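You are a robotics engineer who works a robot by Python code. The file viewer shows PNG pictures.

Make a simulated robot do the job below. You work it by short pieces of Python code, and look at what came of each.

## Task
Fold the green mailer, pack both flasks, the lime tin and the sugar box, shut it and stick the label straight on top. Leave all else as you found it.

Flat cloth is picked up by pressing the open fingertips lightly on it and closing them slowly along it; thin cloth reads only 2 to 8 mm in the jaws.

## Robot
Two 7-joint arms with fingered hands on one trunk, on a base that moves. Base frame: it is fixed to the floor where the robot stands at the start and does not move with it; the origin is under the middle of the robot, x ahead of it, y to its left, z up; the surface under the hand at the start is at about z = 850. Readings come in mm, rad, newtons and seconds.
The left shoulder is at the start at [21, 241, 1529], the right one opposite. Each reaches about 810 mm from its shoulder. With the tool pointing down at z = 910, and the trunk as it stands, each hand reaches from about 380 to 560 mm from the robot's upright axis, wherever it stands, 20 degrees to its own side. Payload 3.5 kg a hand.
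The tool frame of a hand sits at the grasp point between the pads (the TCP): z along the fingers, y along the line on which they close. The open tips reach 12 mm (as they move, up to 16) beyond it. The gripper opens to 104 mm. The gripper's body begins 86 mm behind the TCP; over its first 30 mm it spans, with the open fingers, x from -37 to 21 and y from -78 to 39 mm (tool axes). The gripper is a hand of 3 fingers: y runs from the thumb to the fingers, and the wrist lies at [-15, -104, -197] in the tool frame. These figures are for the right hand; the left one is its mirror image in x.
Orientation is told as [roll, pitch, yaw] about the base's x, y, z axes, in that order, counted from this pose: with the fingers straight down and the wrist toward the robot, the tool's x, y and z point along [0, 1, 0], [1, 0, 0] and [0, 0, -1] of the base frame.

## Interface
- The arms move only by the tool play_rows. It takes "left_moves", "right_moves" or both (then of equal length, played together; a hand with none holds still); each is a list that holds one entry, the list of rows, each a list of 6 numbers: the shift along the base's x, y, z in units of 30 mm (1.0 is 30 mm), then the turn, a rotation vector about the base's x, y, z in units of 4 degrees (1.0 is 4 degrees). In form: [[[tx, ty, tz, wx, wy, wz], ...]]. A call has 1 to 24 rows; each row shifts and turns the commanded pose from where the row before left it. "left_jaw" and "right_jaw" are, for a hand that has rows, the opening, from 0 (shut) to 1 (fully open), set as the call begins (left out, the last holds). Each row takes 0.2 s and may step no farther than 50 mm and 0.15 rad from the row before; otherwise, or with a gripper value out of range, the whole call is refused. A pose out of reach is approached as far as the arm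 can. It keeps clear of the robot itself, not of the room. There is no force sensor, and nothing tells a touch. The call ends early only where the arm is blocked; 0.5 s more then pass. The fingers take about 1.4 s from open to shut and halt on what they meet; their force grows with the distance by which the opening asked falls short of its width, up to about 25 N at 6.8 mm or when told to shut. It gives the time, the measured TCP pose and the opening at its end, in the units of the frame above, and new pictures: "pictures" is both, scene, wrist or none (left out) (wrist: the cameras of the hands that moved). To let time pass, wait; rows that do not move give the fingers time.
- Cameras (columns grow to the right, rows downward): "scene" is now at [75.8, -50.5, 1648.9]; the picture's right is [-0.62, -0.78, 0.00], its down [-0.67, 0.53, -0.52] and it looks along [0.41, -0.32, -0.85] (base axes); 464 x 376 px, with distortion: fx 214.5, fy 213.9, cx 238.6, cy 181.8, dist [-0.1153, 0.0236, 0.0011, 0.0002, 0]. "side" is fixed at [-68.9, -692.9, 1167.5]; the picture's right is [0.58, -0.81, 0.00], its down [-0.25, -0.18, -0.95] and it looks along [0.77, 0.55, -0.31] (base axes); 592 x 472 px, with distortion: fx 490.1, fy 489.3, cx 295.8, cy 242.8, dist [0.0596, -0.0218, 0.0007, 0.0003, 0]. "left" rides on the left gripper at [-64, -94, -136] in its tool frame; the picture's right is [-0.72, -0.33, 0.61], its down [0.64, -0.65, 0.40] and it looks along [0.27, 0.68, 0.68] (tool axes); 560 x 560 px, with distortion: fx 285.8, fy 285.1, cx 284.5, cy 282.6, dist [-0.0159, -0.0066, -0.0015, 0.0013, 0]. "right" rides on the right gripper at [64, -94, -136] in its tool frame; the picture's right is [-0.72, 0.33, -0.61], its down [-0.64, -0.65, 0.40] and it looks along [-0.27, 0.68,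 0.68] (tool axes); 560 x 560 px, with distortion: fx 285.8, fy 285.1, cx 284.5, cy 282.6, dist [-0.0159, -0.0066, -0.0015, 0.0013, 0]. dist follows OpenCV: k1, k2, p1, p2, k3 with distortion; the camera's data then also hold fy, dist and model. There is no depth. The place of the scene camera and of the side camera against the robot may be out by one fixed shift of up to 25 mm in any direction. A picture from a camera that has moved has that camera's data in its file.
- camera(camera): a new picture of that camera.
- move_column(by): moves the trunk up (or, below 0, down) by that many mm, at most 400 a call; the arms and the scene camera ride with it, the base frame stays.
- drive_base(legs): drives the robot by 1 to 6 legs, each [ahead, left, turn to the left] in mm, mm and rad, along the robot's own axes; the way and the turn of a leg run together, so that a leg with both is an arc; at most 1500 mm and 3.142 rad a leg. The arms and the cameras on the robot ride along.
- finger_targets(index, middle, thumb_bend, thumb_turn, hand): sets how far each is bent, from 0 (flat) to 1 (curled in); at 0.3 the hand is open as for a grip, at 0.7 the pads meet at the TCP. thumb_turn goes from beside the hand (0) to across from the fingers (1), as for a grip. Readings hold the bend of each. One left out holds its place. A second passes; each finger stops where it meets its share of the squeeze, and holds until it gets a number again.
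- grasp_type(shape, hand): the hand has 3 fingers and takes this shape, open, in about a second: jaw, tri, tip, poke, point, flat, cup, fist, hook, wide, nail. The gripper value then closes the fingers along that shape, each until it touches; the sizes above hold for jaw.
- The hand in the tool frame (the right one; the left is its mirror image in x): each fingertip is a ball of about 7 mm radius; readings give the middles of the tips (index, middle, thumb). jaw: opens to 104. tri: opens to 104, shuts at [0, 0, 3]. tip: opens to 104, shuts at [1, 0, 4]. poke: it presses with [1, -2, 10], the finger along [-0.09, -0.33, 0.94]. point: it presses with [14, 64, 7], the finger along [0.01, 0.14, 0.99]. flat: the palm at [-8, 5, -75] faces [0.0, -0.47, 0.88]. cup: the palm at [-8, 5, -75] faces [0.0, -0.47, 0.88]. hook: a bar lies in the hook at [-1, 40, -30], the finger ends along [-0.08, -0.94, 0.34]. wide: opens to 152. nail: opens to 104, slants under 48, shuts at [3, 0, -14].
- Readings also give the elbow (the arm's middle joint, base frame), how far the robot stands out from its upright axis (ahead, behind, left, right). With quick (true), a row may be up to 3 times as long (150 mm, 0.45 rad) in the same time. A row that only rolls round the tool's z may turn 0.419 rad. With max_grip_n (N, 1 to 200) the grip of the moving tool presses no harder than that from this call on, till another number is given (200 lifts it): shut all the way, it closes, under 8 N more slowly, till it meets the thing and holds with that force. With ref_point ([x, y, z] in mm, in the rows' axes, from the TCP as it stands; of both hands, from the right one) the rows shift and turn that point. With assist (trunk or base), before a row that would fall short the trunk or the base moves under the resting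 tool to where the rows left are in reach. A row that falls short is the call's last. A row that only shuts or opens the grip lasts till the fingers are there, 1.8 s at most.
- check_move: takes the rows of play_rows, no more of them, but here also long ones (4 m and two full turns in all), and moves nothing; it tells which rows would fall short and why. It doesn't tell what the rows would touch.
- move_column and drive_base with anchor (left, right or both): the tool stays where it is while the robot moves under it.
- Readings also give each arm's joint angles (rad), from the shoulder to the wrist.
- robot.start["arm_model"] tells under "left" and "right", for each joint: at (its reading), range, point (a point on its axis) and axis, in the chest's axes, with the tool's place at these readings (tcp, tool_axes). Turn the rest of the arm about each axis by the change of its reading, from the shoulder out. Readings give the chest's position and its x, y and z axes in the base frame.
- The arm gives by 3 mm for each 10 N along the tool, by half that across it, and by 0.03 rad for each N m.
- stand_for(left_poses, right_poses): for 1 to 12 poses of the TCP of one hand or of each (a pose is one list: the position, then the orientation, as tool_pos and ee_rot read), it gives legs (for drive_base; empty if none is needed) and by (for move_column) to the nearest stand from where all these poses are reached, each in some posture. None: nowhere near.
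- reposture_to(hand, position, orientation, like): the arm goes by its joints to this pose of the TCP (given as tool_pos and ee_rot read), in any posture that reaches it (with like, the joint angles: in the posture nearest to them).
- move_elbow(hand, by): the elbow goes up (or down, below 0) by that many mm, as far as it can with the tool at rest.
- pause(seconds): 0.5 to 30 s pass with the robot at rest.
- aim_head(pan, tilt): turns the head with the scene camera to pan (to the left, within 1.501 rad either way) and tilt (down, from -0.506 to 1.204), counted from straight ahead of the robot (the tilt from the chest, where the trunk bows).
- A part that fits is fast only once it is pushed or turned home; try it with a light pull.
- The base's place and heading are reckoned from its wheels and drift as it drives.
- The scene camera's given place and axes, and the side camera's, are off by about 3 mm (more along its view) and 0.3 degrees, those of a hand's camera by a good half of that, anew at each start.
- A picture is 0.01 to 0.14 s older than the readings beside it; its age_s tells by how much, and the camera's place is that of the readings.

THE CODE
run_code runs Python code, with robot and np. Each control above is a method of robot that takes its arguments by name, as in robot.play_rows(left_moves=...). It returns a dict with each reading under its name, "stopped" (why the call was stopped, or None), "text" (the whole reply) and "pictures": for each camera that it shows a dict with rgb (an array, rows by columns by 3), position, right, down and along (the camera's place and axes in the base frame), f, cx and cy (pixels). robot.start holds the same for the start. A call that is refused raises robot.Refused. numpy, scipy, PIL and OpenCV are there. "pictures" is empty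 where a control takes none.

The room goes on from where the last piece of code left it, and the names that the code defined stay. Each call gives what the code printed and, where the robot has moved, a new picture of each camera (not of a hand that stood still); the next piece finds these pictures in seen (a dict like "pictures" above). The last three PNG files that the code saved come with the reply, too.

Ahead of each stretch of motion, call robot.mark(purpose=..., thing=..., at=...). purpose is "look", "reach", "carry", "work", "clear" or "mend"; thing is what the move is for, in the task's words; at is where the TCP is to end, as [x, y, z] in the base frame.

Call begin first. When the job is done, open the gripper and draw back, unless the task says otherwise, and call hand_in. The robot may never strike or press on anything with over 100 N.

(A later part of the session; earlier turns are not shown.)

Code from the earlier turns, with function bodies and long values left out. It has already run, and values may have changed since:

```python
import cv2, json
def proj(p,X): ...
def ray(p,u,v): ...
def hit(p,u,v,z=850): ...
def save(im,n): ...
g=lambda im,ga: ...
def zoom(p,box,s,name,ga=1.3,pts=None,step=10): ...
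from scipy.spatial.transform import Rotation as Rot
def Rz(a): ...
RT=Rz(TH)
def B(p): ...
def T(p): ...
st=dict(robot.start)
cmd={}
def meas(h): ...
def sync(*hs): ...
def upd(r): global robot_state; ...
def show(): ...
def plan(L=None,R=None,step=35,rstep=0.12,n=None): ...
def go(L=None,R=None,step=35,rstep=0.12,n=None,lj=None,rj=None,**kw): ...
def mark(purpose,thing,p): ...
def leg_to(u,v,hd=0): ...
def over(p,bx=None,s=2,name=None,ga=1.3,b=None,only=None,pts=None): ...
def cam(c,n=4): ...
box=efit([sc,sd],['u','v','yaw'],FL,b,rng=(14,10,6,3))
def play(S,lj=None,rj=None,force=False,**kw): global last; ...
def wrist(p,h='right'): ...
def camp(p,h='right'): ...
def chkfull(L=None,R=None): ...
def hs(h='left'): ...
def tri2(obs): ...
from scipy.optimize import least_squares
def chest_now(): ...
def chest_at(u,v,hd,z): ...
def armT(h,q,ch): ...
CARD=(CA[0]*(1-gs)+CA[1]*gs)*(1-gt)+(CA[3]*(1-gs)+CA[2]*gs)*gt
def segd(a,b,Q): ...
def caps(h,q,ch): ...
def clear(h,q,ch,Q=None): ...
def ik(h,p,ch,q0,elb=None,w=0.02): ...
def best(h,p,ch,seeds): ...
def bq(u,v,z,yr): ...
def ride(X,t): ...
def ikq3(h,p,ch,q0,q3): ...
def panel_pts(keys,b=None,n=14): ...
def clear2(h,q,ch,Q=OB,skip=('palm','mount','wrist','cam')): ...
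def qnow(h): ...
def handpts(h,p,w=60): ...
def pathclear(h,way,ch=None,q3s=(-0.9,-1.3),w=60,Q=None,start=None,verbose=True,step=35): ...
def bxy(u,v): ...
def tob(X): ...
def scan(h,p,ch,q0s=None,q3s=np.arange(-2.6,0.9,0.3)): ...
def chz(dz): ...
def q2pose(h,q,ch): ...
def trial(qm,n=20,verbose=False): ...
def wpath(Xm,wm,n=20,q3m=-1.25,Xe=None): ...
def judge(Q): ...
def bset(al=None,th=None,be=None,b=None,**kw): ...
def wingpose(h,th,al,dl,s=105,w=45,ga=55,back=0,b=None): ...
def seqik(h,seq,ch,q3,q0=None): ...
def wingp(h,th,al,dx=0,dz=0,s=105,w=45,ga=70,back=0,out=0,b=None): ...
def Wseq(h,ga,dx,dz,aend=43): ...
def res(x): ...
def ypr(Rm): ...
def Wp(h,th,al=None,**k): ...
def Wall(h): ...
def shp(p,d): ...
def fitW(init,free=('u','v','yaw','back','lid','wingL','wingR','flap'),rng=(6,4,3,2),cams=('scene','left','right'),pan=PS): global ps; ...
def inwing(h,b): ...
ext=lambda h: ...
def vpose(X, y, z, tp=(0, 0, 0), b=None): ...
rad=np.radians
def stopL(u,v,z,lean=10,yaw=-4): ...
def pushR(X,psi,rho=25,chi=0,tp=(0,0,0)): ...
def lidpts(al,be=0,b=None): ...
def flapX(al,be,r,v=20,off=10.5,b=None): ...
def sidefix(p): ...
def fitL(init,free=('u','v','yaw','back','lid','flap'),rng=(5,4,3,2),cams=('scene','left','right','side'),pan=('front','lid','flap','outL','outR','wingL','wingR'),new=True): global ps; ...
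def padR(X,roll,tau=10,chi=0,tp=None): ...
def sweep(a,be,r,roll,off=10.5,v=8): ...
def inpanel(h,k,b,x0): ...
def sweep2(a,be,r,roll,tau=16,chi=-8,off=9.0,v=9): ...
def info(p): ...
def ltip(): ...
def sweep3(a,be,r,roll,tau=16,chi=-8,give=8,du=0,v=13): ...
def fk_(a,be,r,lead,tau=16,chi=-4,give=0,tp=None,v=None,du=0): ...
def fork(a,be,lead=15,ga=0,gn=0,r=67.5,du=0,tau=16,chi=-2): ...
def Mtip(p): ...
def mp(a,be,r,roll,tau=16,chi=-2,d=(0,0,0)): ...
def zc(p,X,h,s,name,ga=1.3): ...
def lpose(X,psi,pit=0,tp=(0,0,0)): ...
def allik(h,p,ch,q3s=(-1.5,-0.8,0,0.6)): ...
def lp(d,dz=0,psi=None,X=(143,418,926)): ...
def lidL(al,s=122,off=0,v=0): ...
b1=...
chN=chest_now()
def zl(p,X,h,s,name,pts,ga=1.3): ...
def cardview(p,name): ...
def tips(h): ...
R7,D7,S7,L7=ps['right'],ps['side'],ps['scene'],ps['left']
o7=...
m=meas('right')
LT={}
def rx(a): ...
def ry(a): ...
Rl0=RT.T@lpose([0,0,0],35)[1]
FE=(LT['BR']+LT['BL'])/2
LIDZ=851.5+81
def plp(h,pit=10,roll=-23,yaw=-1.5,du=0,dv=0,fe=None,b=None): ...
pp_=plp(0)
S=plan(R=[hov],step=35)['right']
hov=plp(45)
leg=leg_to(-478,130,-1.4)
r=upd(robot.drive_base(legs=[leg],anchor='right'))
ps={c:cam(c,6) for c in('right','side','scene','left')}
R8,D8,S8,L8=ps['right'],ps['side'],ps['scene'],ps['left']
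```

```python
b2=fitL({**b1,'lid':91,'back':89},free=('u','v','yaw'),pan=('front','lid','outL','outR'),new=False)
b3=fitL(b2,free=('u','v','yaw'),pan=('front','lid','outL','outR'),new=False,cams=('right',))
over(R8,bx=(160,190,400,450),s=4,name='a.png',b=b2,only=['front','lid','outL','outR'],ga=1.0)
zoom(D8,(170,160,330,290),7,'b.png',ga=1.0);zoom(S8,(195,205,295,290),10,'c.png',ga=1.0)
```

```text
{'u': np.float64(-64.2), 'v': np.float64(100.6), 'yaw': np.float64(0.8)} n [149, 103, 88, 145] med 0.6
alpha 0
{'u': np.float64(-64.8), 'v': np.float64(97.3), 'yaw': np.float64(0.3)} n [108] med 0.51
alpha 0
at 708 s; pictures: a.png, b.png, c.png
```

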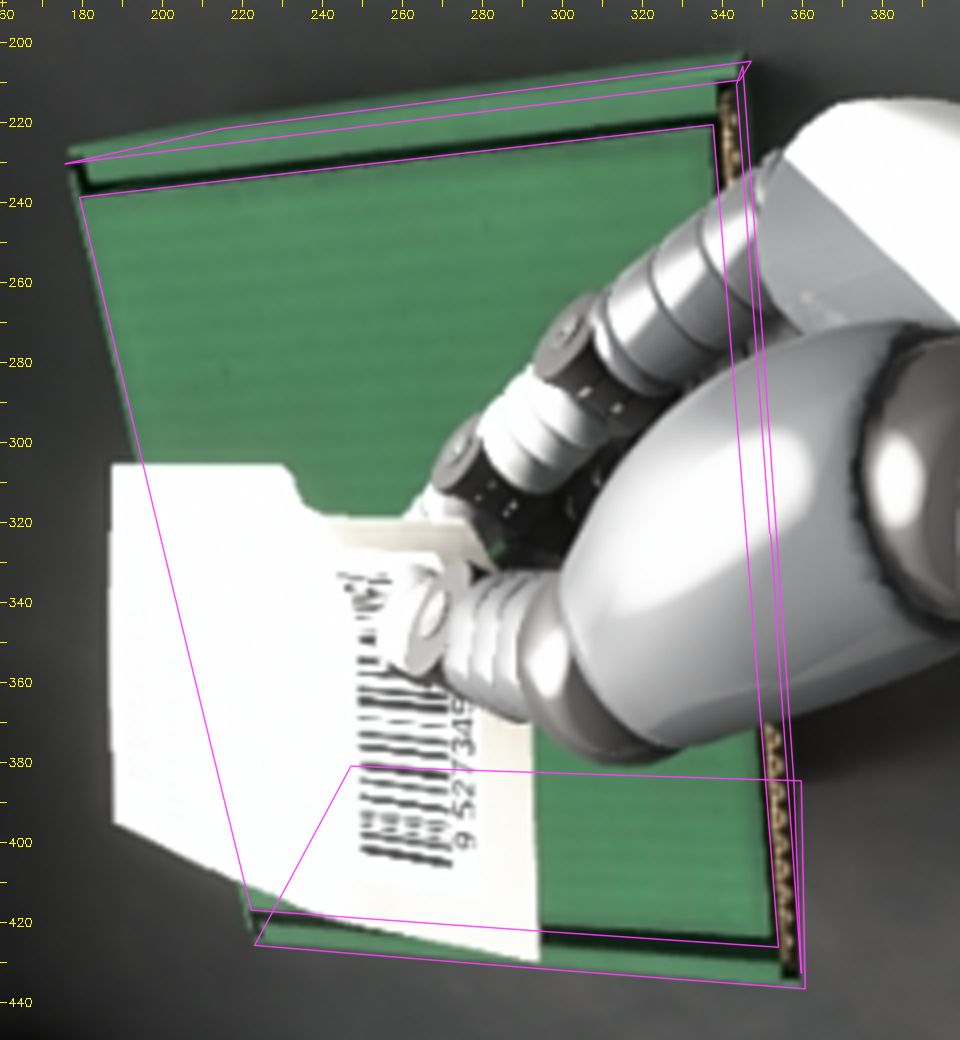

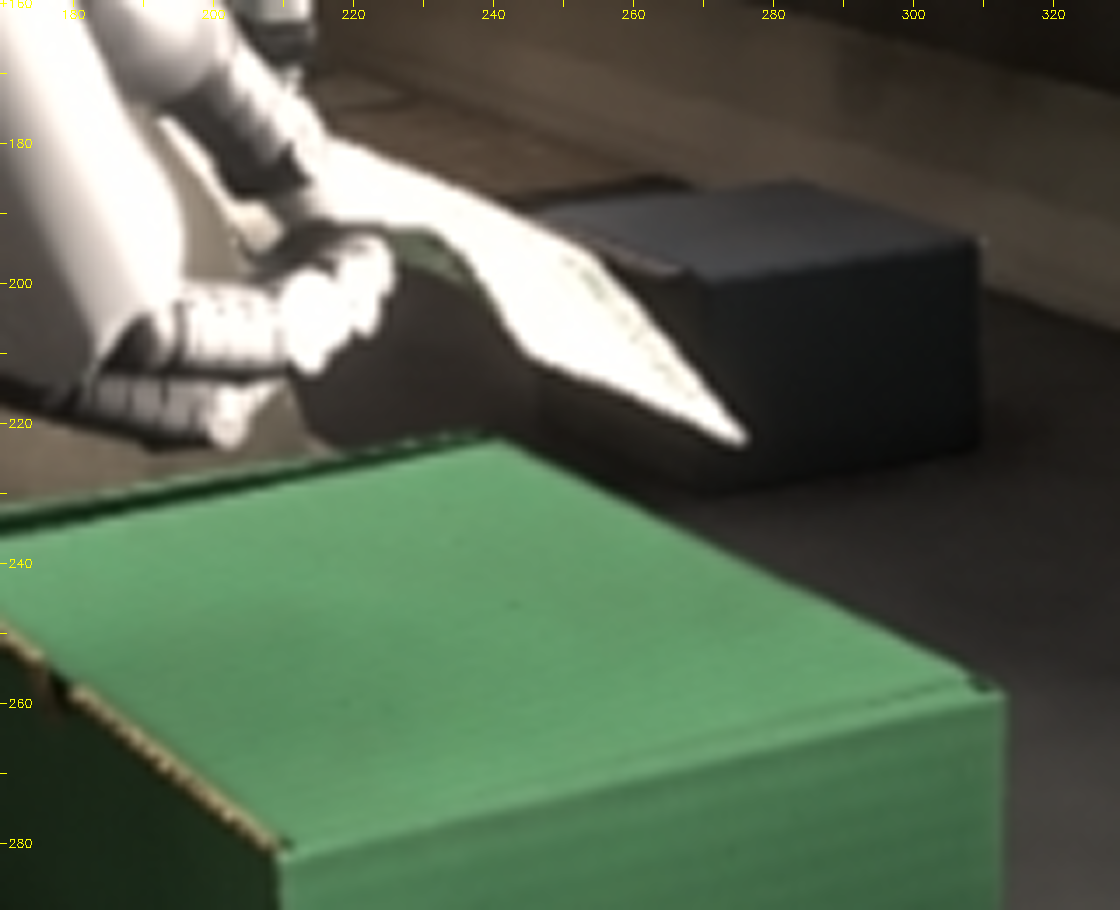

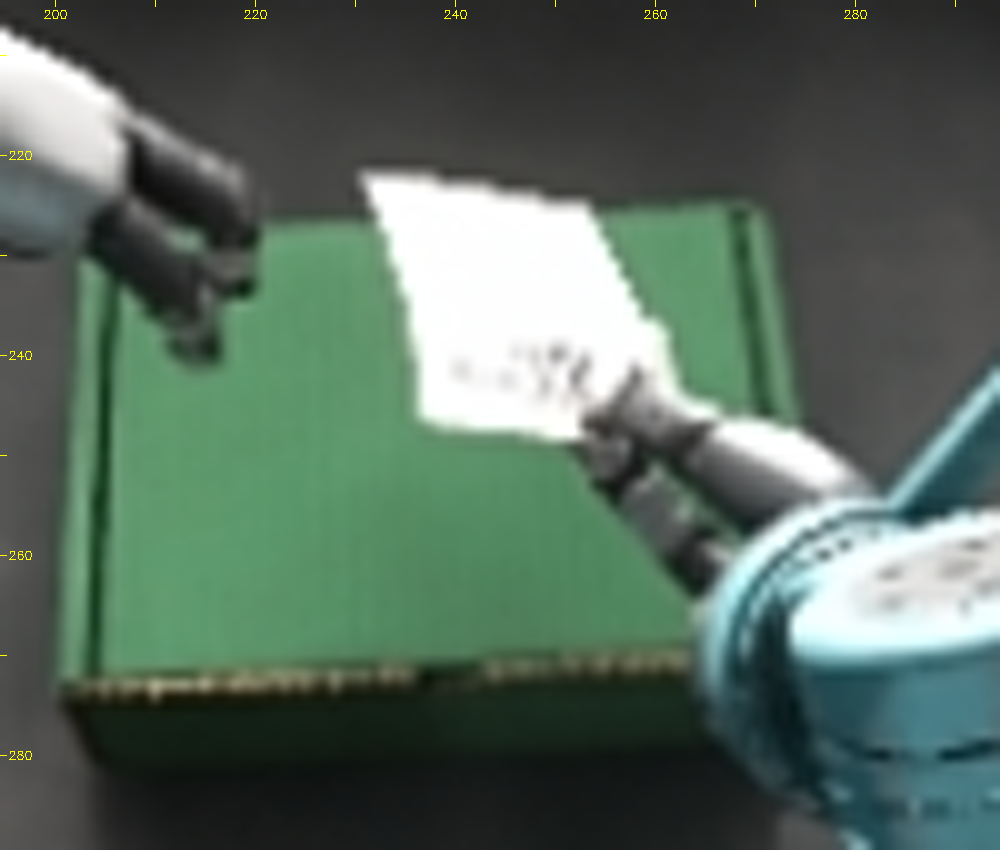

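```python
def tb(X,b): return Rz(-rad(b['yaw']))@(np.array(X)-[b['u'],b['v'],851.5])
bc={'bR':[(R8,176.2,226.6),(D8,313.3,258.5),(S8,271.3,224.7)],'fR':[(R8,345.8,202.2),(D8,208.5,282.3)],'fL':[(R8,360.5,435.3),(S8,200.3,273.8)],'bL':[(R8,222.2,423.5),(D8,238,220.8)]}
for k,o in bc.items():
    X,e=tri2(o);print(k,np.round(tb(X,b2),1),e)
for k,o in bc.items(): print(k,[np.round(tb(T(hit(p,u,v,851.5+82)),b2),1)[:2].tolist() for p,u,v in o])
o8={'BR':[(R8,187.2,305.3),(D8,276.5,223),(S8,253.3,224.8)],'BL':[(R8,187.8,395),(D8,252.5,195.5),(S8,230.2,221.4)],'FL':[(R8,294.5,430),(S8,236.3,247)],'k2R':[(R8,230.5,305.5),(D8,245,210.5)]}
for k,o in o8.items():
    X,e=tri2(o);print(k,np.round(tb(X,b2),1),e)
    X,e=tri2(o[:2]);print('   ',np.round(tb(X,b2),1),e)
print(tb(T(meas('right')[0]),b2));hs('right')
zoom(L8,(220,150,330,260),9,'a.png',ga=1.0)
```

```text
bR [  77.8 -116.2   83.3] [[-1.8, 0.7], [1.0, -0.4], [0.0, 0.9]]
fR [ -80.1 -118.5   83.9] [[0.7, 0.2], [0.5, -0.0]]
fL [-75.6 118.5  78.7] [[-2.1, 1.0], [0.2, 0.8]]
bL [ 75.  109.2  85. ] [[0.9, 0.2], [0.6, -0.2]]
bR [[76.7, -116.6], [77.7, -113.9], [82.0, -117.0]]
fR [[-79.5, -118.6], [-78.9, -114.0]]
fL [[-77.9, 113.6], [-74.3, 118.8]]
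bL [[78.2, 112.1], [78.6, 118.5]]
BR [ 58.9 -50.4 121.5] [[-1.6, 1.9], [1.3, -0.2], [0.1, 1.0]]
    [ 56.  -52.3 122.2] [[0.4, 0.0], [0.2, -0.1]]
BL [ 60.7  22.8 147.4] [[-0.6, 3.4], [1.6, 0.3], [0.3, 0.8]]
    [ 55.8  17.2 149.9] [[1.2, 0.1], [0.6, -0.3]]
FL [-41.6   9.2 186.3] [[-1.9, 0.7], [0.1, 0.5]]
    [-41.6   9.2 186.3] [[-1.9, 0.7], [0.1, 0.5]]
k2R [  1.4 -61.3 150.2] [[0.5, 0.1], [0.2, -0.1]]
    [  1.4 -61.3 150.2] [[0.5, 0.1], [0.2, -0.1]]
[-34.26572786 -46.44676859 172.9       ]
right TCP box [-35.3 -46.6 172.9] err [0. 0. 0.] ang 0.0 bend [0.71, 0.71, 0.7, 1.0] w 0.0
   tips box [[-31.0, -51.3, 170.7], [-38.3, -37.8, 165.5], [-32.5, -42.8, 178.1]] tool [[5.7, 3.1, 1.9], [-10.2, 3.8, 4.7], [-0.1, -6.7, 2.2]]
at 708 s; pictures: a.png
```

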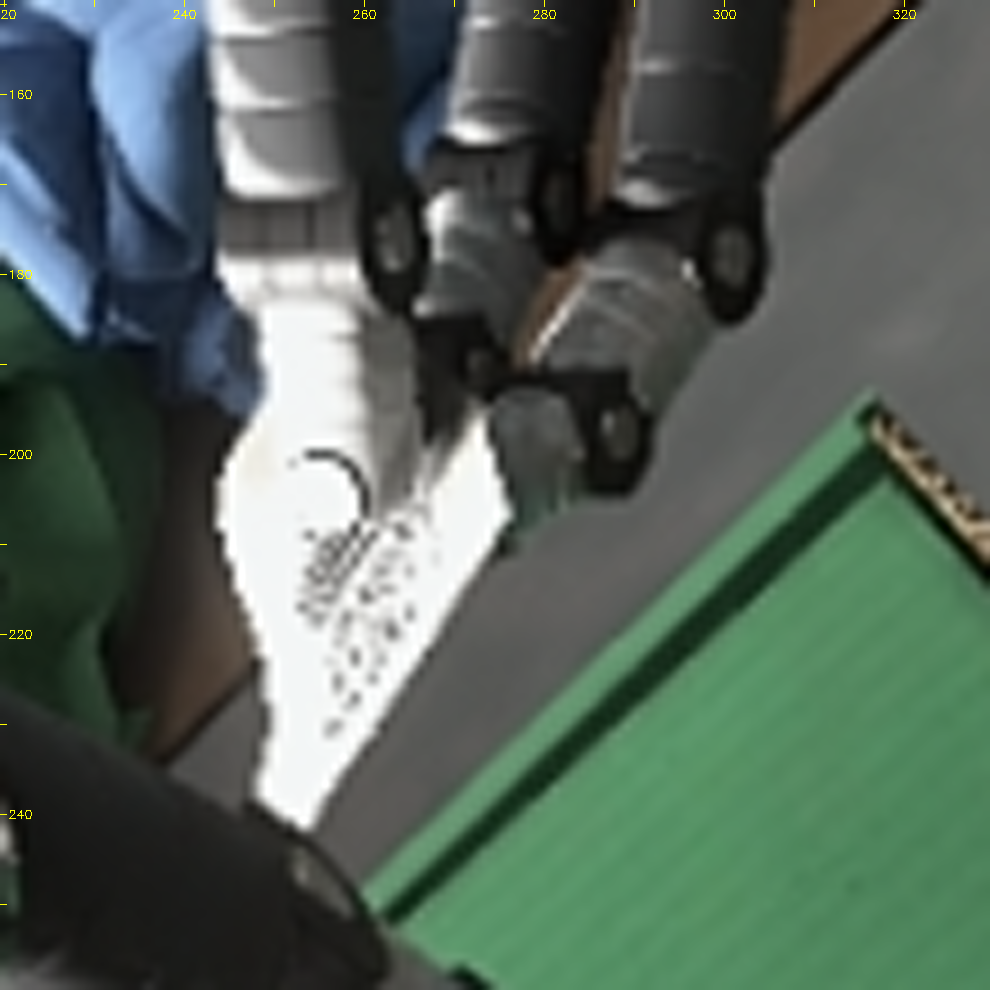

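```python
upd(robot.pause(seconds=1.5));hs('right')
R9=cam('right',6)
d=np.abs(R9['rgb'].astype(float)-R8['rgb'].astype(float)).mean(2)
a=zoom(R8,(170,280,330,440),4,None,ga=0.5);b_=zoom(R9,(170,280,330,440),4,None,ga=0.5)
save(np.hstack([a,b_]),'a.png')
save(cv2.resize(np.clip(d[280:440,170:330]*3,0,255).astype(np.uint8),None,fx=4,fy=4),'b.png')
```

```text
right TCP box [-35.4 -47.1 172.9] err [-0.1 -0.5  0. ] ang 0.2 bend [0.71, 0.71, 0.7, 1.0] w 0.0
   tips box [[-31.1, -51.7, 170.7], [-40.2, -38.2, 167.4], [-32.6, -43.3, 178.1]] tool [[5.7, 3.1, 1.9], [-10.9, 2.4, 2.7], [-0.1, -6.7, 2.2]]
at 710 s; pictures: scene, side, a.png, b.png
```

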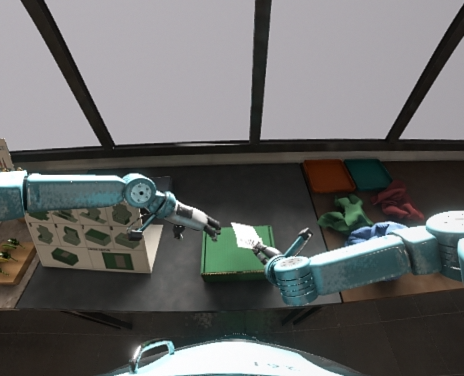

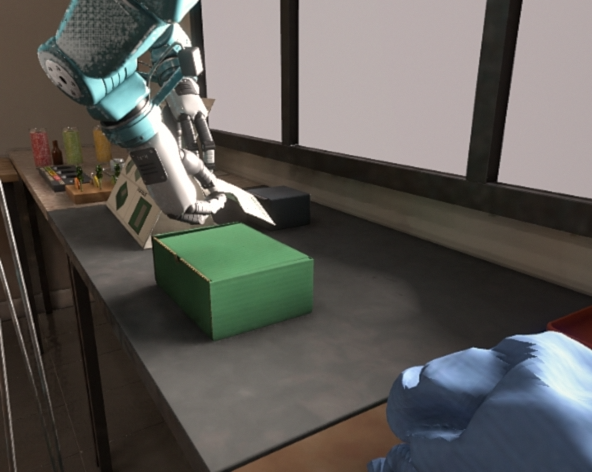

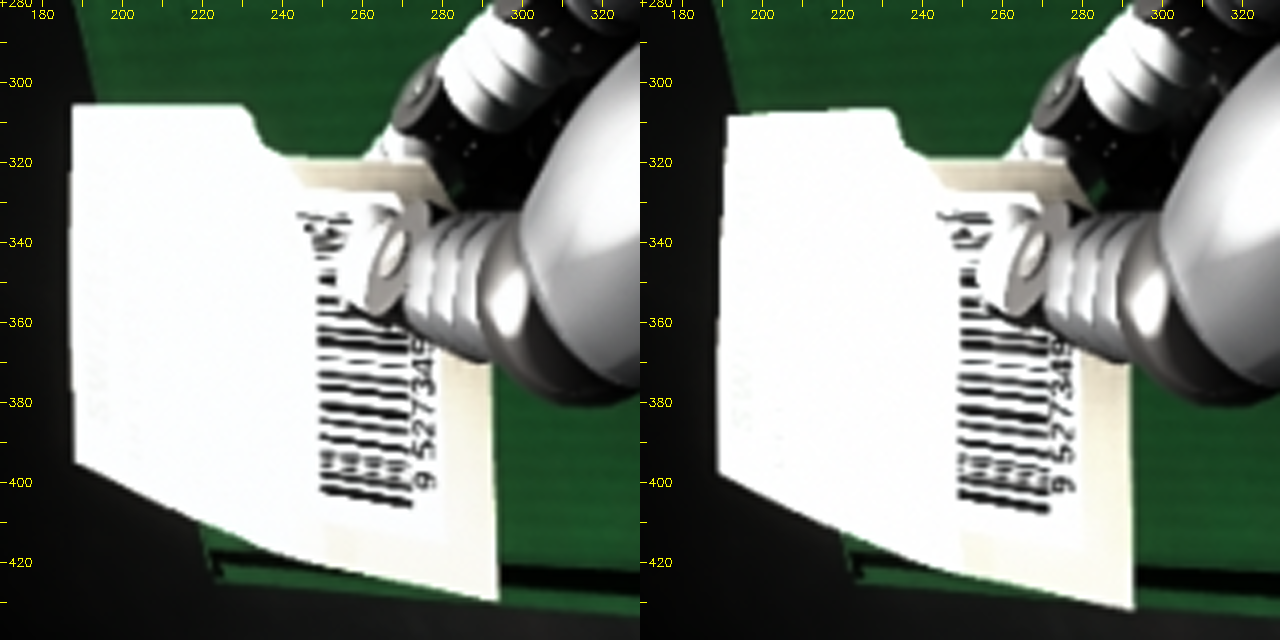

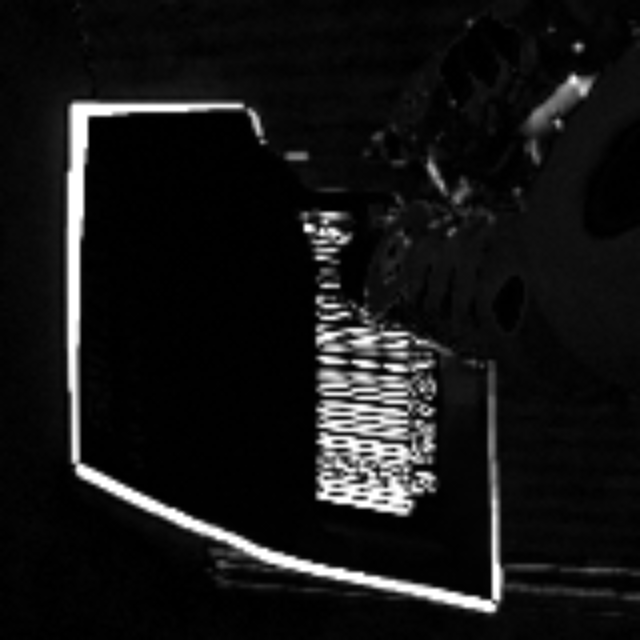

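```python
m=meas('right')
def toolp(X,m): return m[1].T@(B(X)-m[0])
P8={k:0.5*(tri2(o)[0]+tri2(o[:2])[0]) for k,o in o8.items()}
m8=cmd['right'];LT8={k:toolp(X,m8) for k,X in P8.items()}
dpx={'BR':(3.8,2.6),'BL':(1.0,2.8),'FL':(-1.4,2.3),'k2R':(1.6,0.8)}
def res(w):
    Rw=Rot.from_rotvec(w).as_matrix();o=[]
    for k,x in LT8.items():
        c=np.array([-4,-2,3.]);a=proj(R8,(m8[0]+m8[1]@x)[None])[0];b=proj(R8,(m8[0]+m8[1]@(c+Rw@(x-c)))[None])[0];o+=list(b-a-dpx[k])
    return np.array(o)
sol=least_squares(res,np.zeros(3));WC=sol.x;print(np.degrees(WC),np.degrees(RT.T@m8[1]@WC),np.round(sol.fun,1))
def labin(k,base=None,w=None):
    Rw=Rot.from_rotvec((WC if w is None else w)*k).as_matrix();c=np.array([-4,-2,3.]);return {n:c+Rw@(x-c) for n,x in (base or LT8).items()}
def place(Lt,h,slope=28,du=0,dv=0,b=None):
    b=b or box;Rb=Rz(rad(b['yaw']))
    e2=Lt['BL']-Lt['BR'];e2/=np.linalg.norm(e2);e1=Lt['BR']-Lt['k2R'];e1-=e2*(e1@e2);e1/=np.linalg.norm(e1)
    R_=Rb@ry(slope)@np.stack([e1,e2,np.cross(e1,e2)],1).T
    X=Rb@np.array([59.5+du,-19+dv,0])+[b['u'],b['v'],LIDZ+h]
    return B(X-R_@(Lt['BR']+Lt['BL'])/2),RT@R_
box.update(u=-64.5,v=99.3,yaw=0.5)
Lt=labin(2.4);pp_=place(Lt,0)
for nm,x in dict(**Lt,tcp=[0,0,0],j1=[6,38,-25],j2=[-11,38,-25],j3=[-19,30,-25],j4=[-18,15,0],kn=[-11,40,-80],kn2=[-28,35,-80],thb=[0,-50,-80],cam=[69,-99,-143],wr=[-15,-104,-197]).items():
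    print(nm,np.round(tob(T(pp_[0]+pp_[1]@np.array(x,float)))-[0,0,LIDZ],1))
q=qnow('right');print(ikq3('right',pp_,chest_now(),q,q[2]),np.degrees(Rot.from_matrix(RT.T@pp_[1]@m8[1].T@RT).as_rotvec()))
```

```text
[ 0.77764487 -1.44395795  2.86374866] [2.95732833 1.40068774 0.42788495] [-0.1 -0.2 -0.1 -0.   0.3  0.1  0.4  0.1]
BR [ 59.5 -57.1   0. ]
BL [59.5 19.1  0. ]
FL [-40.5  21.2  38.8]
k2R [  3.3 -57.   29.9]
tcp [-32.7 -35.2  46.4]
j1 [-54.6 -74.8  38.6]
j2 [-64.1 -65.   28.5]
j3 [-67.6 -54.3  28.8]
j4 [-44.7 -36.4  26.3]
kn [-109.4  -81.9   54.9]
kn2 [-118.3  -68.2   48. ]
thb [-91.9 -19.1 118. ]
cam [-98.7 -38.9 221.4]
wr [-189.4   -1.6  201.9]
(array([ 0.86999571,  0.22080708, -1.92      ,  1.68939999,  0.19204093,
       -1.61623628, -2.22215669]), np.float64(2.1823886798033752e-12)) [-27.64969762  -4.03372016  -0.1370621 ]
at 710 s; pictures: none, as the robot has not moved
```

```python
Lt=labin(2.1);hv=place(Lt,13,slope=23)
def pressL(u,h,v=-19): return vpose([u,v,LIDZ+10.5+h],[0,-1,0],[0,0,-1])
wL=[vpose([35,78,1040],[0,-1,0],[0,0,-1]),pressL(72,75,25),pressL(74,48,-12)]
S=plan(L=wL,R=[hv],step=38,rstep=0.14);print(len(S['left']),chkfull(L=S['left'],R=S['right']))
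mark('carry','label',place(Lt,0,slope=23))
t_a=st['t']
r=play(S,lj=0.4)
R10=cam('right',2);L10=cam('left',2);D10=sidefix(cam('side',3));S10=cam('scene',3)
print(t_a,st['t']);hs('right');hs('left')
m=meas('right');pr=[T(m[0]+m[1]@x) for x in Lt.values()]
zl(R10,pr[3],110,5,'a.png',pr,0.8);zl(L10,pr[0],130,4,'b.png',pr,0.8);zl(D10,pr[3],55,9,'c.png',pr,1.0)
```

```text
5 every row is in reach
709.7 711.1
right TCP box [-37.7 -37.5 131. ] err [-1.3 -2.2 -1.1] ang 0.3 bend [0.71, 0.71, 0.7, 1.0] w 0.0
   tips box [[-33.4, -42.6, 131.7], [-41.1, -31.1, 121.6], [-35.4, -31.7, 134.3]] tool [[5.7, 3.1, 1.9], [-11.4, 1.5, 3.0], [-0.1, -6.7, 2.2]]
left TCP box [ 73.8 -15.  140.7] err [-0.2 -3.   1.2] ang 0.1 bend [0.54, 0.53, 0.55, 1.0] w 43.0
   tips box [[67.4, -42.3, 137.3], [84.3, -44.3, 136.4], [74.0, 10.9, 139.1]] tool [[-6.4, 27.3, 3.3], [10.5, 29.3, 4.2], [0.2, -25.9, 1.7]]
a.png 124 196 [[193.5, 310.6], [189.2, 401.5], [289.1, 433.4], [234.1, 306.2]]
b.png 194 169 [[324.5, 299.8], [376.0, 383.2], [531.2, 253.5], [369.5, 234.4]]
c.png 189 178 [[280.8, 243.6], [255.5, 231.0], [191.5, 221.7], [244.2, 233.5]]
at 711 s; pictures: scene, right, left, side, a.png, b.png, c.png
```

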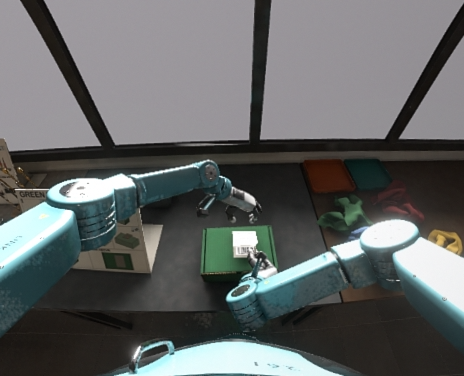

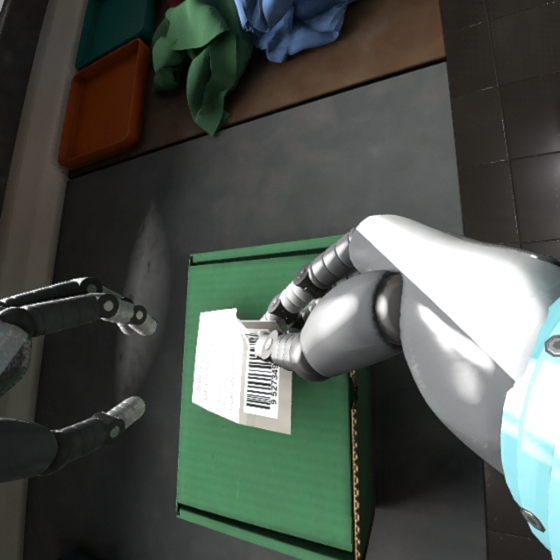

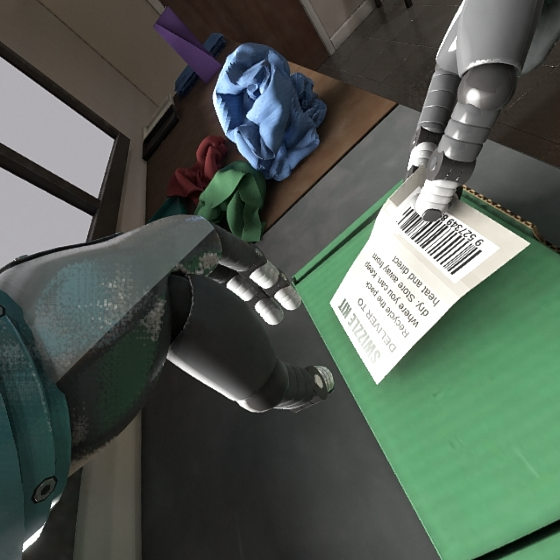

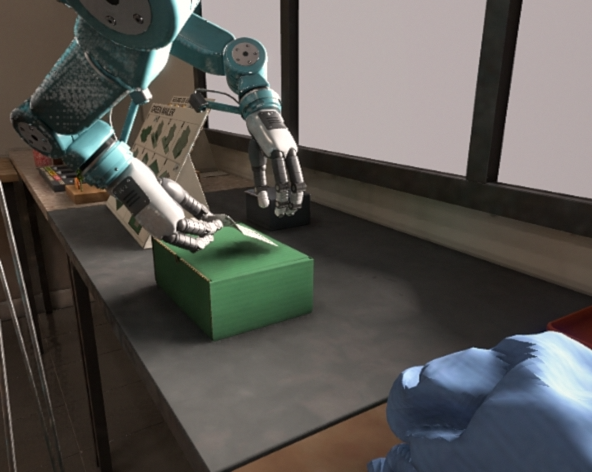

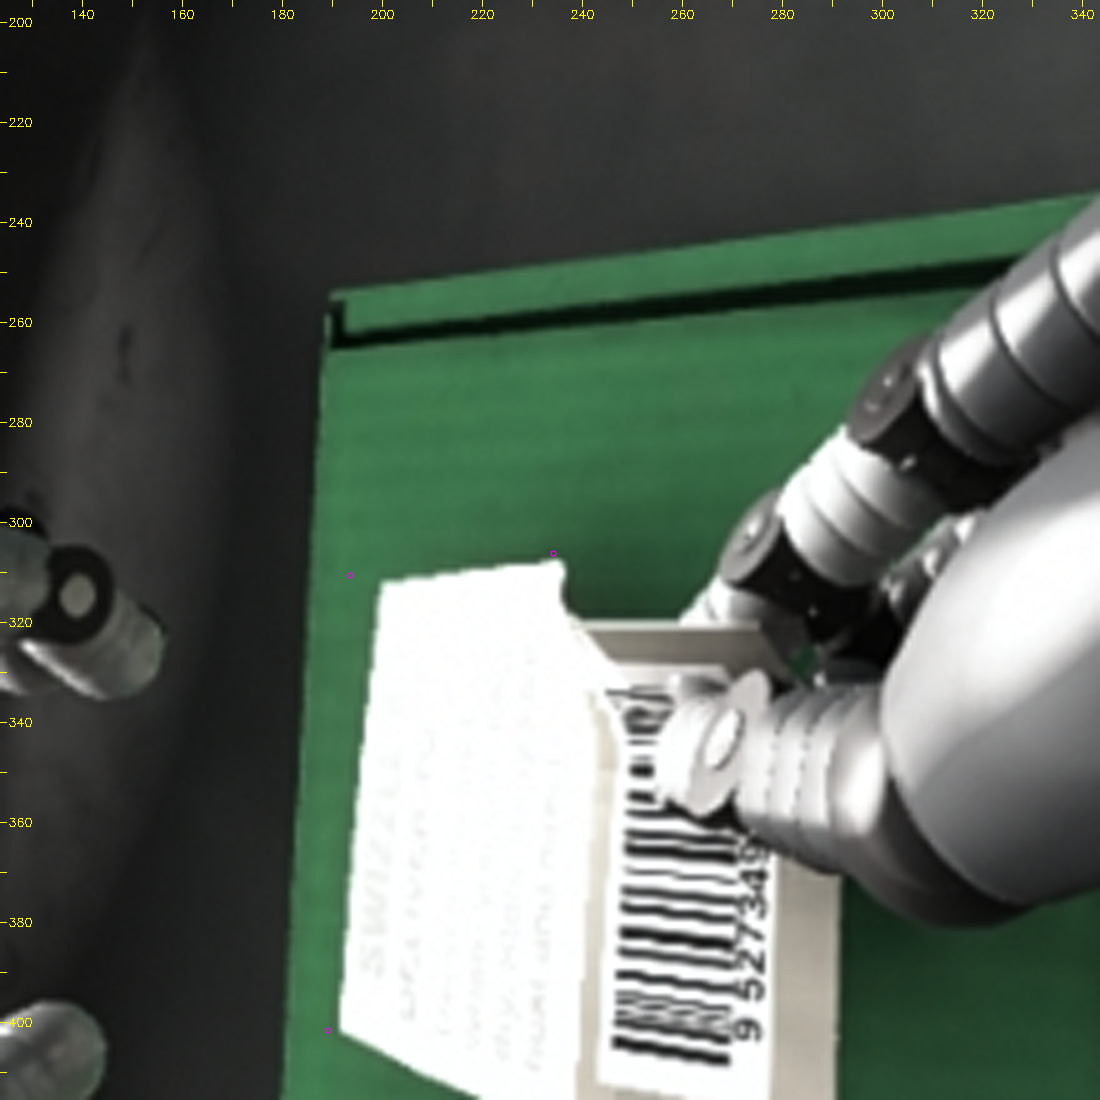

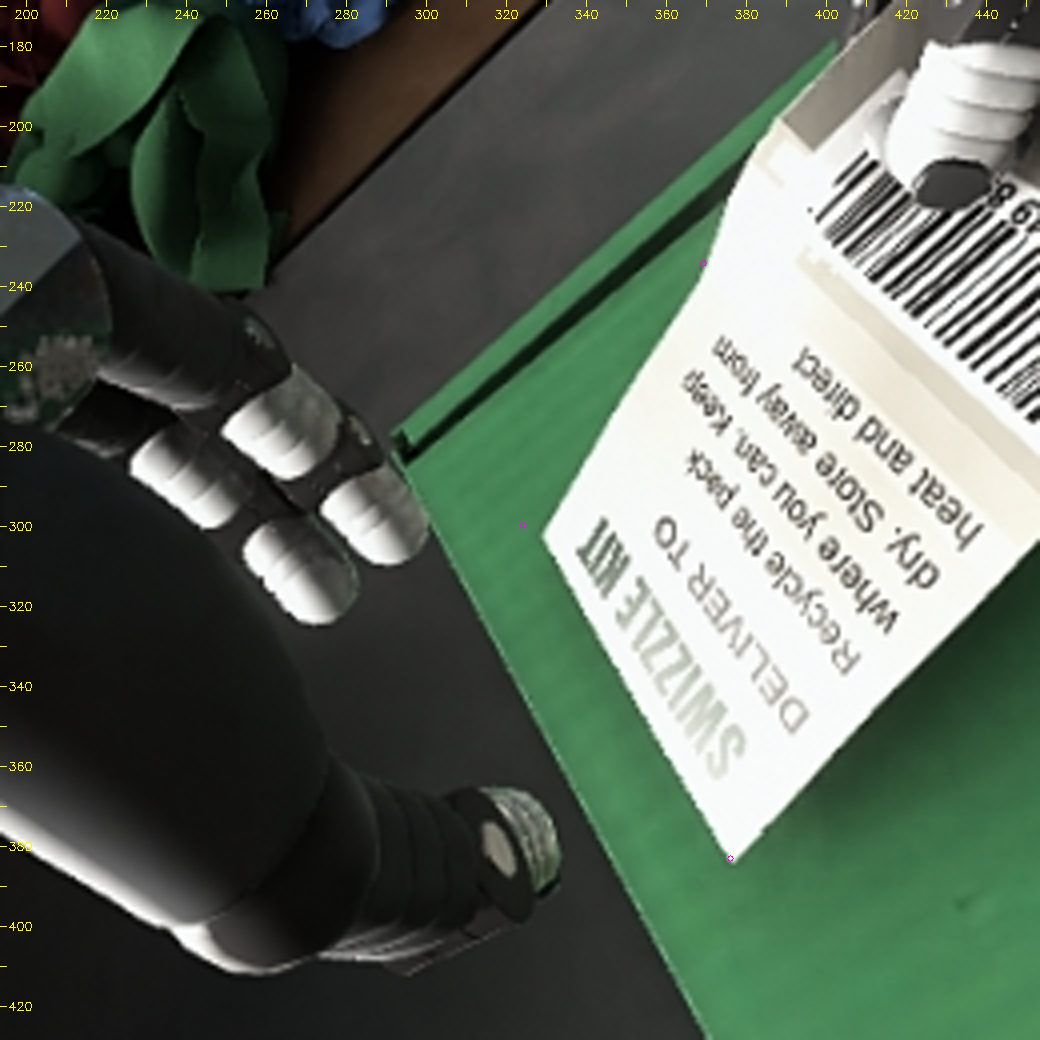

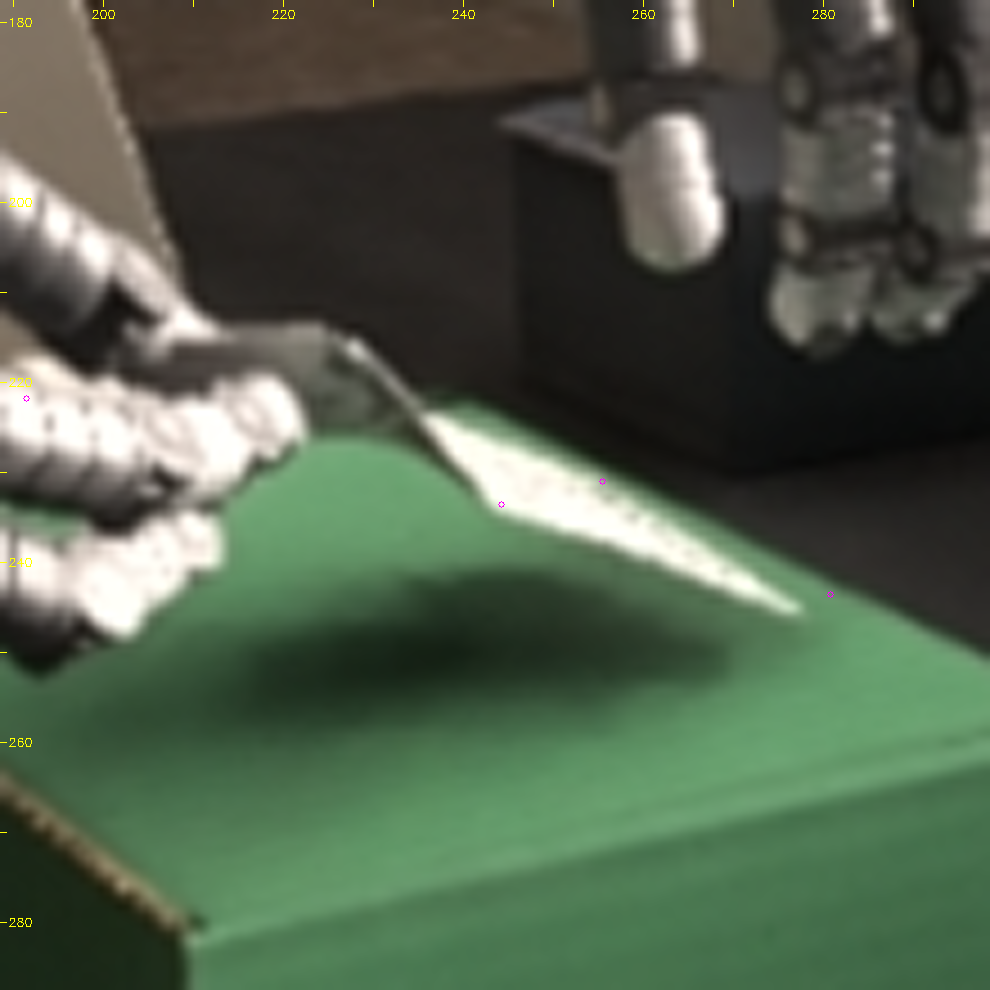

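```python
o10={'BR':[(R10,199.5,311.7),(L10,328.8,303)],'BL':[(R10,191.5,401.5),(L10,376.5,384.3)],'k2R':[(R10,236.1,307.5),(L10,368,239.8)],'FL':[(R10,291,434),(L10,530,242)],'boxBR':[(R10,189.7,253.7),(L10,291.5,276.8)],'lidBR':[(R10,189.7,265.3),(L10,295.5,285)],'lidBL':[(R10,177.5,503.5),(L10,438,556)]}
P10={}
for k,o in o10.items():
    X,e=tri2(o);P10[k]=X;print(k,np.round(tb(X,box),1),e)
def tv(p,z,name=None):
    s=4;Vv,Uu=np.meshgrid(np.arange(135,-135,-1/s),np.arange(100,-100,-1/s))
    P=np.stack([Uu,Vv,0*Uu],-1).reshape(-1,3)@Rz(rad(box['yaw'])).T+[box['u'],box['v'],z]
    uv=proj(p,B(P)).reshape(*Uu.shape,2).astype(np.float32)
    im=cv2.remap(p['rgb'],uv[...,0],uv[...,1],cv2.INTER_LINEAR).copy()
    for u in(-80,-55.5,59.5,80): cv2.line(im,(0,int((100-u)*s)),(im.shape[1],int((100-u)*s)),(255,0,255),1)
    for v in(-117,-57,19,117): cv2.line(im,(int((135-v)*s),0),(int((135-v)*s),im.shape[0]),(255,0,255),1)
    if name: save(im,name)
    return im
tv(R10,LIDZ,'a.png');tv(L10,LIDZ,'b.png');print(st['t'])
```

```text
BR [ 58.  -58.7  85.4] [[-0.4, -0.3], [0.5, 0.1]]
BL [58.3 17.5 89.9] [[-0.5, -0.4], [0.9, 0.2]]
k2R [  2.1 -59.2 112.9] [[-1.1, -0.8], [1.5, 0.2]]
FL [-47.7  16.9 127.5] [[-0.9, -1.2], [2.2, -0.1]]
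boxBR [  77.7 -116.    80.4] [[-0.1, -0.1], [0.2, 0.0]]
lidBR [  78.3 -104.9   79.1] [[-0.4, -0.3], [0.4, 0.1]]
lidBL [ 76.  101.4  84.3] [[-2.8, -3.4], [8.2, 3.5]]
Traceback (most recent call last):
  File "code369", line 14, in <module>
    tv(R10,LIDZ,'a.png');tv(L10,LIDZ,'b.png');print(st['t'])
    ~~^^^^^^^^^^^^^^^^^^
  File "code369", line 12, in tv
    if name: save(im,name)
             ~~~~^^^^^^^^^
  File "code2", line 39, in save
    def save(im,n): Image.fromarray(im).save(n)
                    ~~~~~~~~~~~~~~~^^^^
TypeError: Cannot handle this data type: (1, 1, 3), <f8
at 711 s; pictures: none, as the robot has not moved
```

```python
def tv(p,z,name=None,ga=1.0):
    s=4;Vv,Uu=np.meshgrid(np.arange(135,-135,-1/s),np.arange(100,-100,-1/s))
    P=np.stack([Uu,Vv,0*Uu],-1).reshape(-1,3)@Rz(rad(box['yaw'])).T+[box['u'],box['v'],z]
    uv=proj(p,B(P)).reshape(*Uu.shape,2).astype(np.float32)
    im=g(np.clip(cv2.remap(p['rgb'].astype(np.float32),uv[...,0],uv[...,1],cv2.INTER_LINEAR),0,255),ga).copy()
    for u in(-80,-55.5,59.5,80): cv2.line(im,(0,int((100-u)*s)),(im.shape[1],int((100-u)*s)),(255,0,255),1)
    for v in(-117,-57,19,117): cv2.line(im,(int((135-v)*s),0),(int((135-v)*s),im.shape[0]),(255,0,255),1)
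    if name: save(im,name)
    return im
tv(R10,LIDZ-1,'a.png');tv(L10,LIDZ-1,'b.png');print(st['t'])
```

```text
711.1
at 711 s; pictures: a.png, b.png
```

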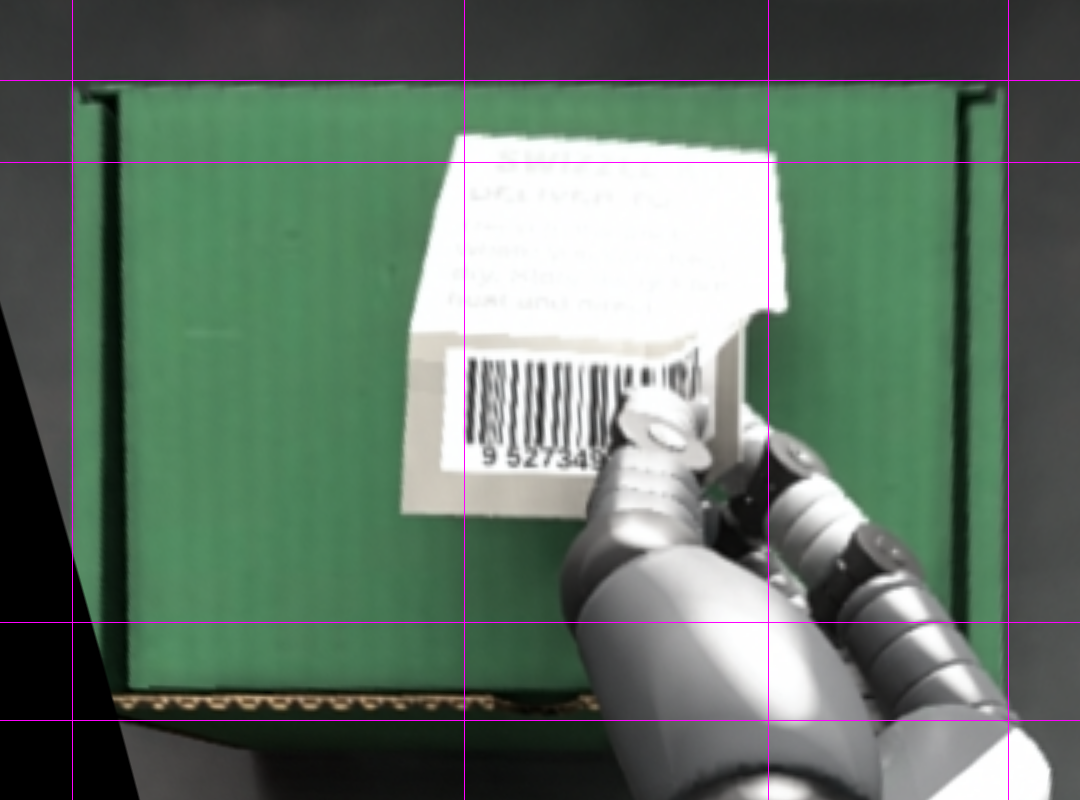

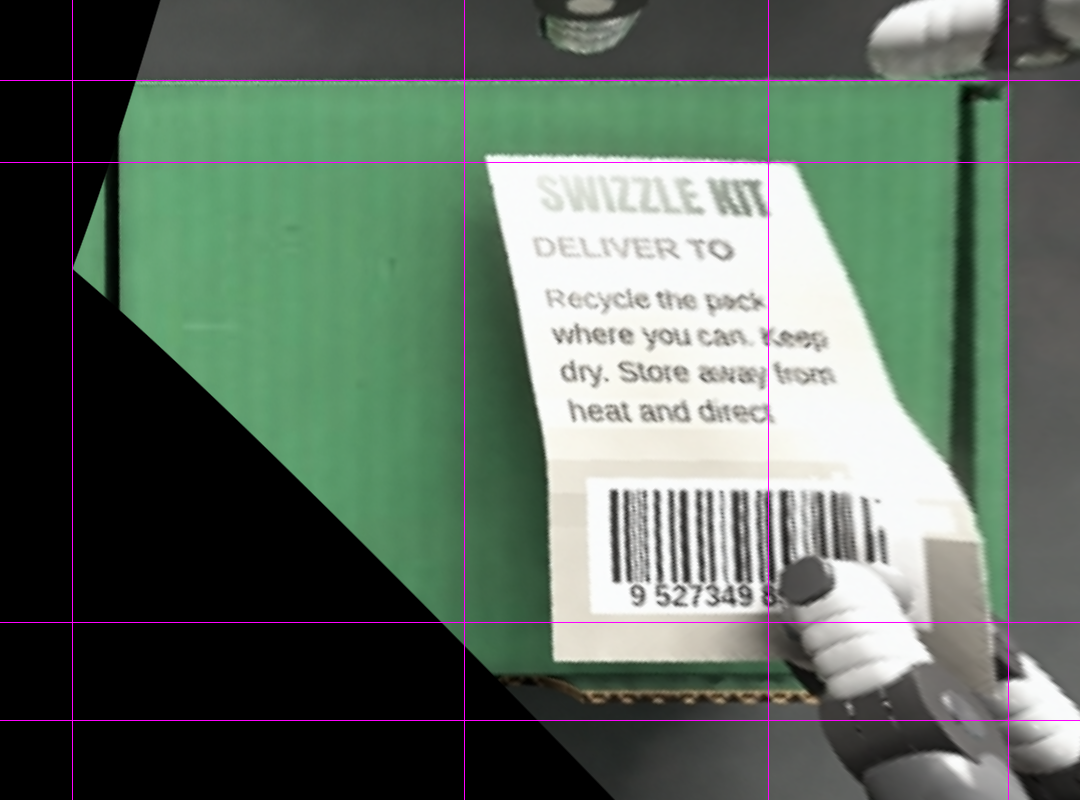

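```python
def atv(p,px,py,v):
    o,d=ray(p,px,py);a=tb(T(o),box);b=tb(T(o+100*np.array(d)),box);return a+(b-a)*(v-a[1])/(b[1]-a[1])
m=meas('right')
for px,py,vs in((193,252.5,(-75,-65,-55)),(202,248,(-65,-55,-45)),(211,241,(-45,-35,-25))):
    for v in vs:
        X=atv(D10,px,py,v);XT=Rz(rad(box['yaw']))@X+[box['u'],box['v'],851.5];print(px,np.round(X,1),np.round(toolp(XT,m),1))
print(np.round(proj(D10,np.array([B(x) for x in tips('right')])),1))
def rot_about(p,Rm,d):
    return p[0]+RT@np.array(d,float),RT@Rm@RT.T@p[1]
fin=rot_about(cmd['right'],ry(8)@rx(-5),[-1,1,-20])
Lm={k:toolp(P10[k],m) for k in('BR','BL','k2R','FL')}
for nm,x in dict(**Lm,tcp=[0,0,0],j1=[6,38,-25],j2=[-11,38,-25],j3=[-19,30,-25],j4=[-18,10,3],kn=[-11,40,-80],thb=[0,-50,-80],cam=[69,-99,-143],wr=[-15,-104,-197]).items():
    print(nm,np.round(tob(T(fin[0]+fin[1]@np.array(x,float)))-[0,0,931.5],1))
q=qnow('right');print(q,ikq3('right',fin,chest_now(),q,q[2]))
```

```text
193 [-80.9 -75.  110. ] [-13.6  45.3 -38.6]
193 [-77.2 -65.  106.3] [-19.8  39.8 -31. ]
193 [-73.5 -55.  102.7] [-26.   34.3 -23.3]
202 [-64.7 -65.  110.1] [-10.9  36.4 -21.9]
202 [-60.8 -55.  106.6] [-17.   30.8 -14.1]
202 [-56.8 -45.  103. ] [-23.   25.2  -6.3]
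211 [-43.4 -45.  110.6] [-11.4  19.4   1.8]
211 [-39.2 -35.  107.1] [-17.2  13.7   9.8]
211 [-35.1 -25.  103.7] [-23.1   8.1  17.7]
[[216.4 224.4]
 [208.  230.4]
 [211.6 221. ]]
BR [ 51.4 -59.6 -24.2]
BL [ 51.6  16.7 -26.2]
k2R [ -0.3 -57.6  10.6]
FL [-48.2  19.6  25.4]
tcp [-37.4 -34.3  32.1]
j1 [-59.2 -74.5  28.5]
j2 [-69.4 -65.4  18.3]
j3 [-73.  -54.7  18.1]
j4 [-47.4 -32.1  14. ]
kn [-112.9  -80.7   48.5]
thb [-92.3 -13.6 105.9]
cam [-92.6 -26.1 210.7]
wr [-184.7    9.2  194.1]
[ 0.918  0.199 -2.035  1.71   0.162 -1.634 -2.089] (array([ 0.94845927,  0.13727333, -2.035     ,  1.61755177,  0.35144435,
       -1.59715952, -2.18357993]), np.float64(2.2278363335649872e-13))
at 711 s; pictures: none, as the robot has not moved
```

```python
def pressL(u,h,v=-19,th=0): return vpose([u,v,LIDZ+10.5+h],[np.sin(rad(th)),-np.cos(rad(th)),0],[0,0,-1])
p0=cmd['right']
SR=[rot_about(p0,rx(-3),[1,0.5,-4]),rot_about(p0,ry(2)@rx(-4),[1.5,1,-8]),rot_about(p0,ry(5)@rx(-5),[0,1,-13]),rot_about(p0,ry(8)@rx(-6),[-2,1,-17])]
SR+=[SR[-1]]*2
SL=[pressL(67,36,-14,2),pressL(60,24,-16,5),pressL(56,13,-17,7),pressL(55,6,-17,7),pressL(55,2,-17,7),pressL(55,-0.5,-17,7)]
mark('carry','label',SR[-1])
r=play({'left':SL,'right':SR})
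R11=cam('right',2);L11=cam('left',2);D11=sidefix(cam('side',3))
hs('right');hs('left')
tv(R11,LIDZ-1,'a.png');tv(L11,LIDZ-1,'b.png');zoom(D11,(180,190,310,290),8,'c.png',ga=1.0)
```

```text
right TCP box [-38.4 -34.8 116.1] err [-0.  -0.6  1. ] ang 0.4 bend [0.72, 0.71, 0.7, 1.0] w 0.0
   tips box [[-34.0, -39.9, 116.8], [-42.8, -29.6, 105.9], [-35.7, -28.8, 118.5]] tool [[5.7, 3.1, 1.9], [-11.5, 2.0, 3.6], [-0.1, -6.7, 2.2]]
left TCP box [ 55.7 -18.4  95.2] err [ 0.7 -1.4  4.2] ang 0.3 bend [0.55, 0.54, 0.52, 1.0] w 42.5
   tips box [[53.0, -45.9, 91.7], [70.1, -44.7, 92.1], [52.4, 10.3, 93.0]] tool [[-6.0, 27.0, 3.5], [11.2, 27.8, 3.2], [0.1, -28.9, 2.1]]
at 713 s; pictures: scene, right, left, side, a.png, b.png, c.png
```

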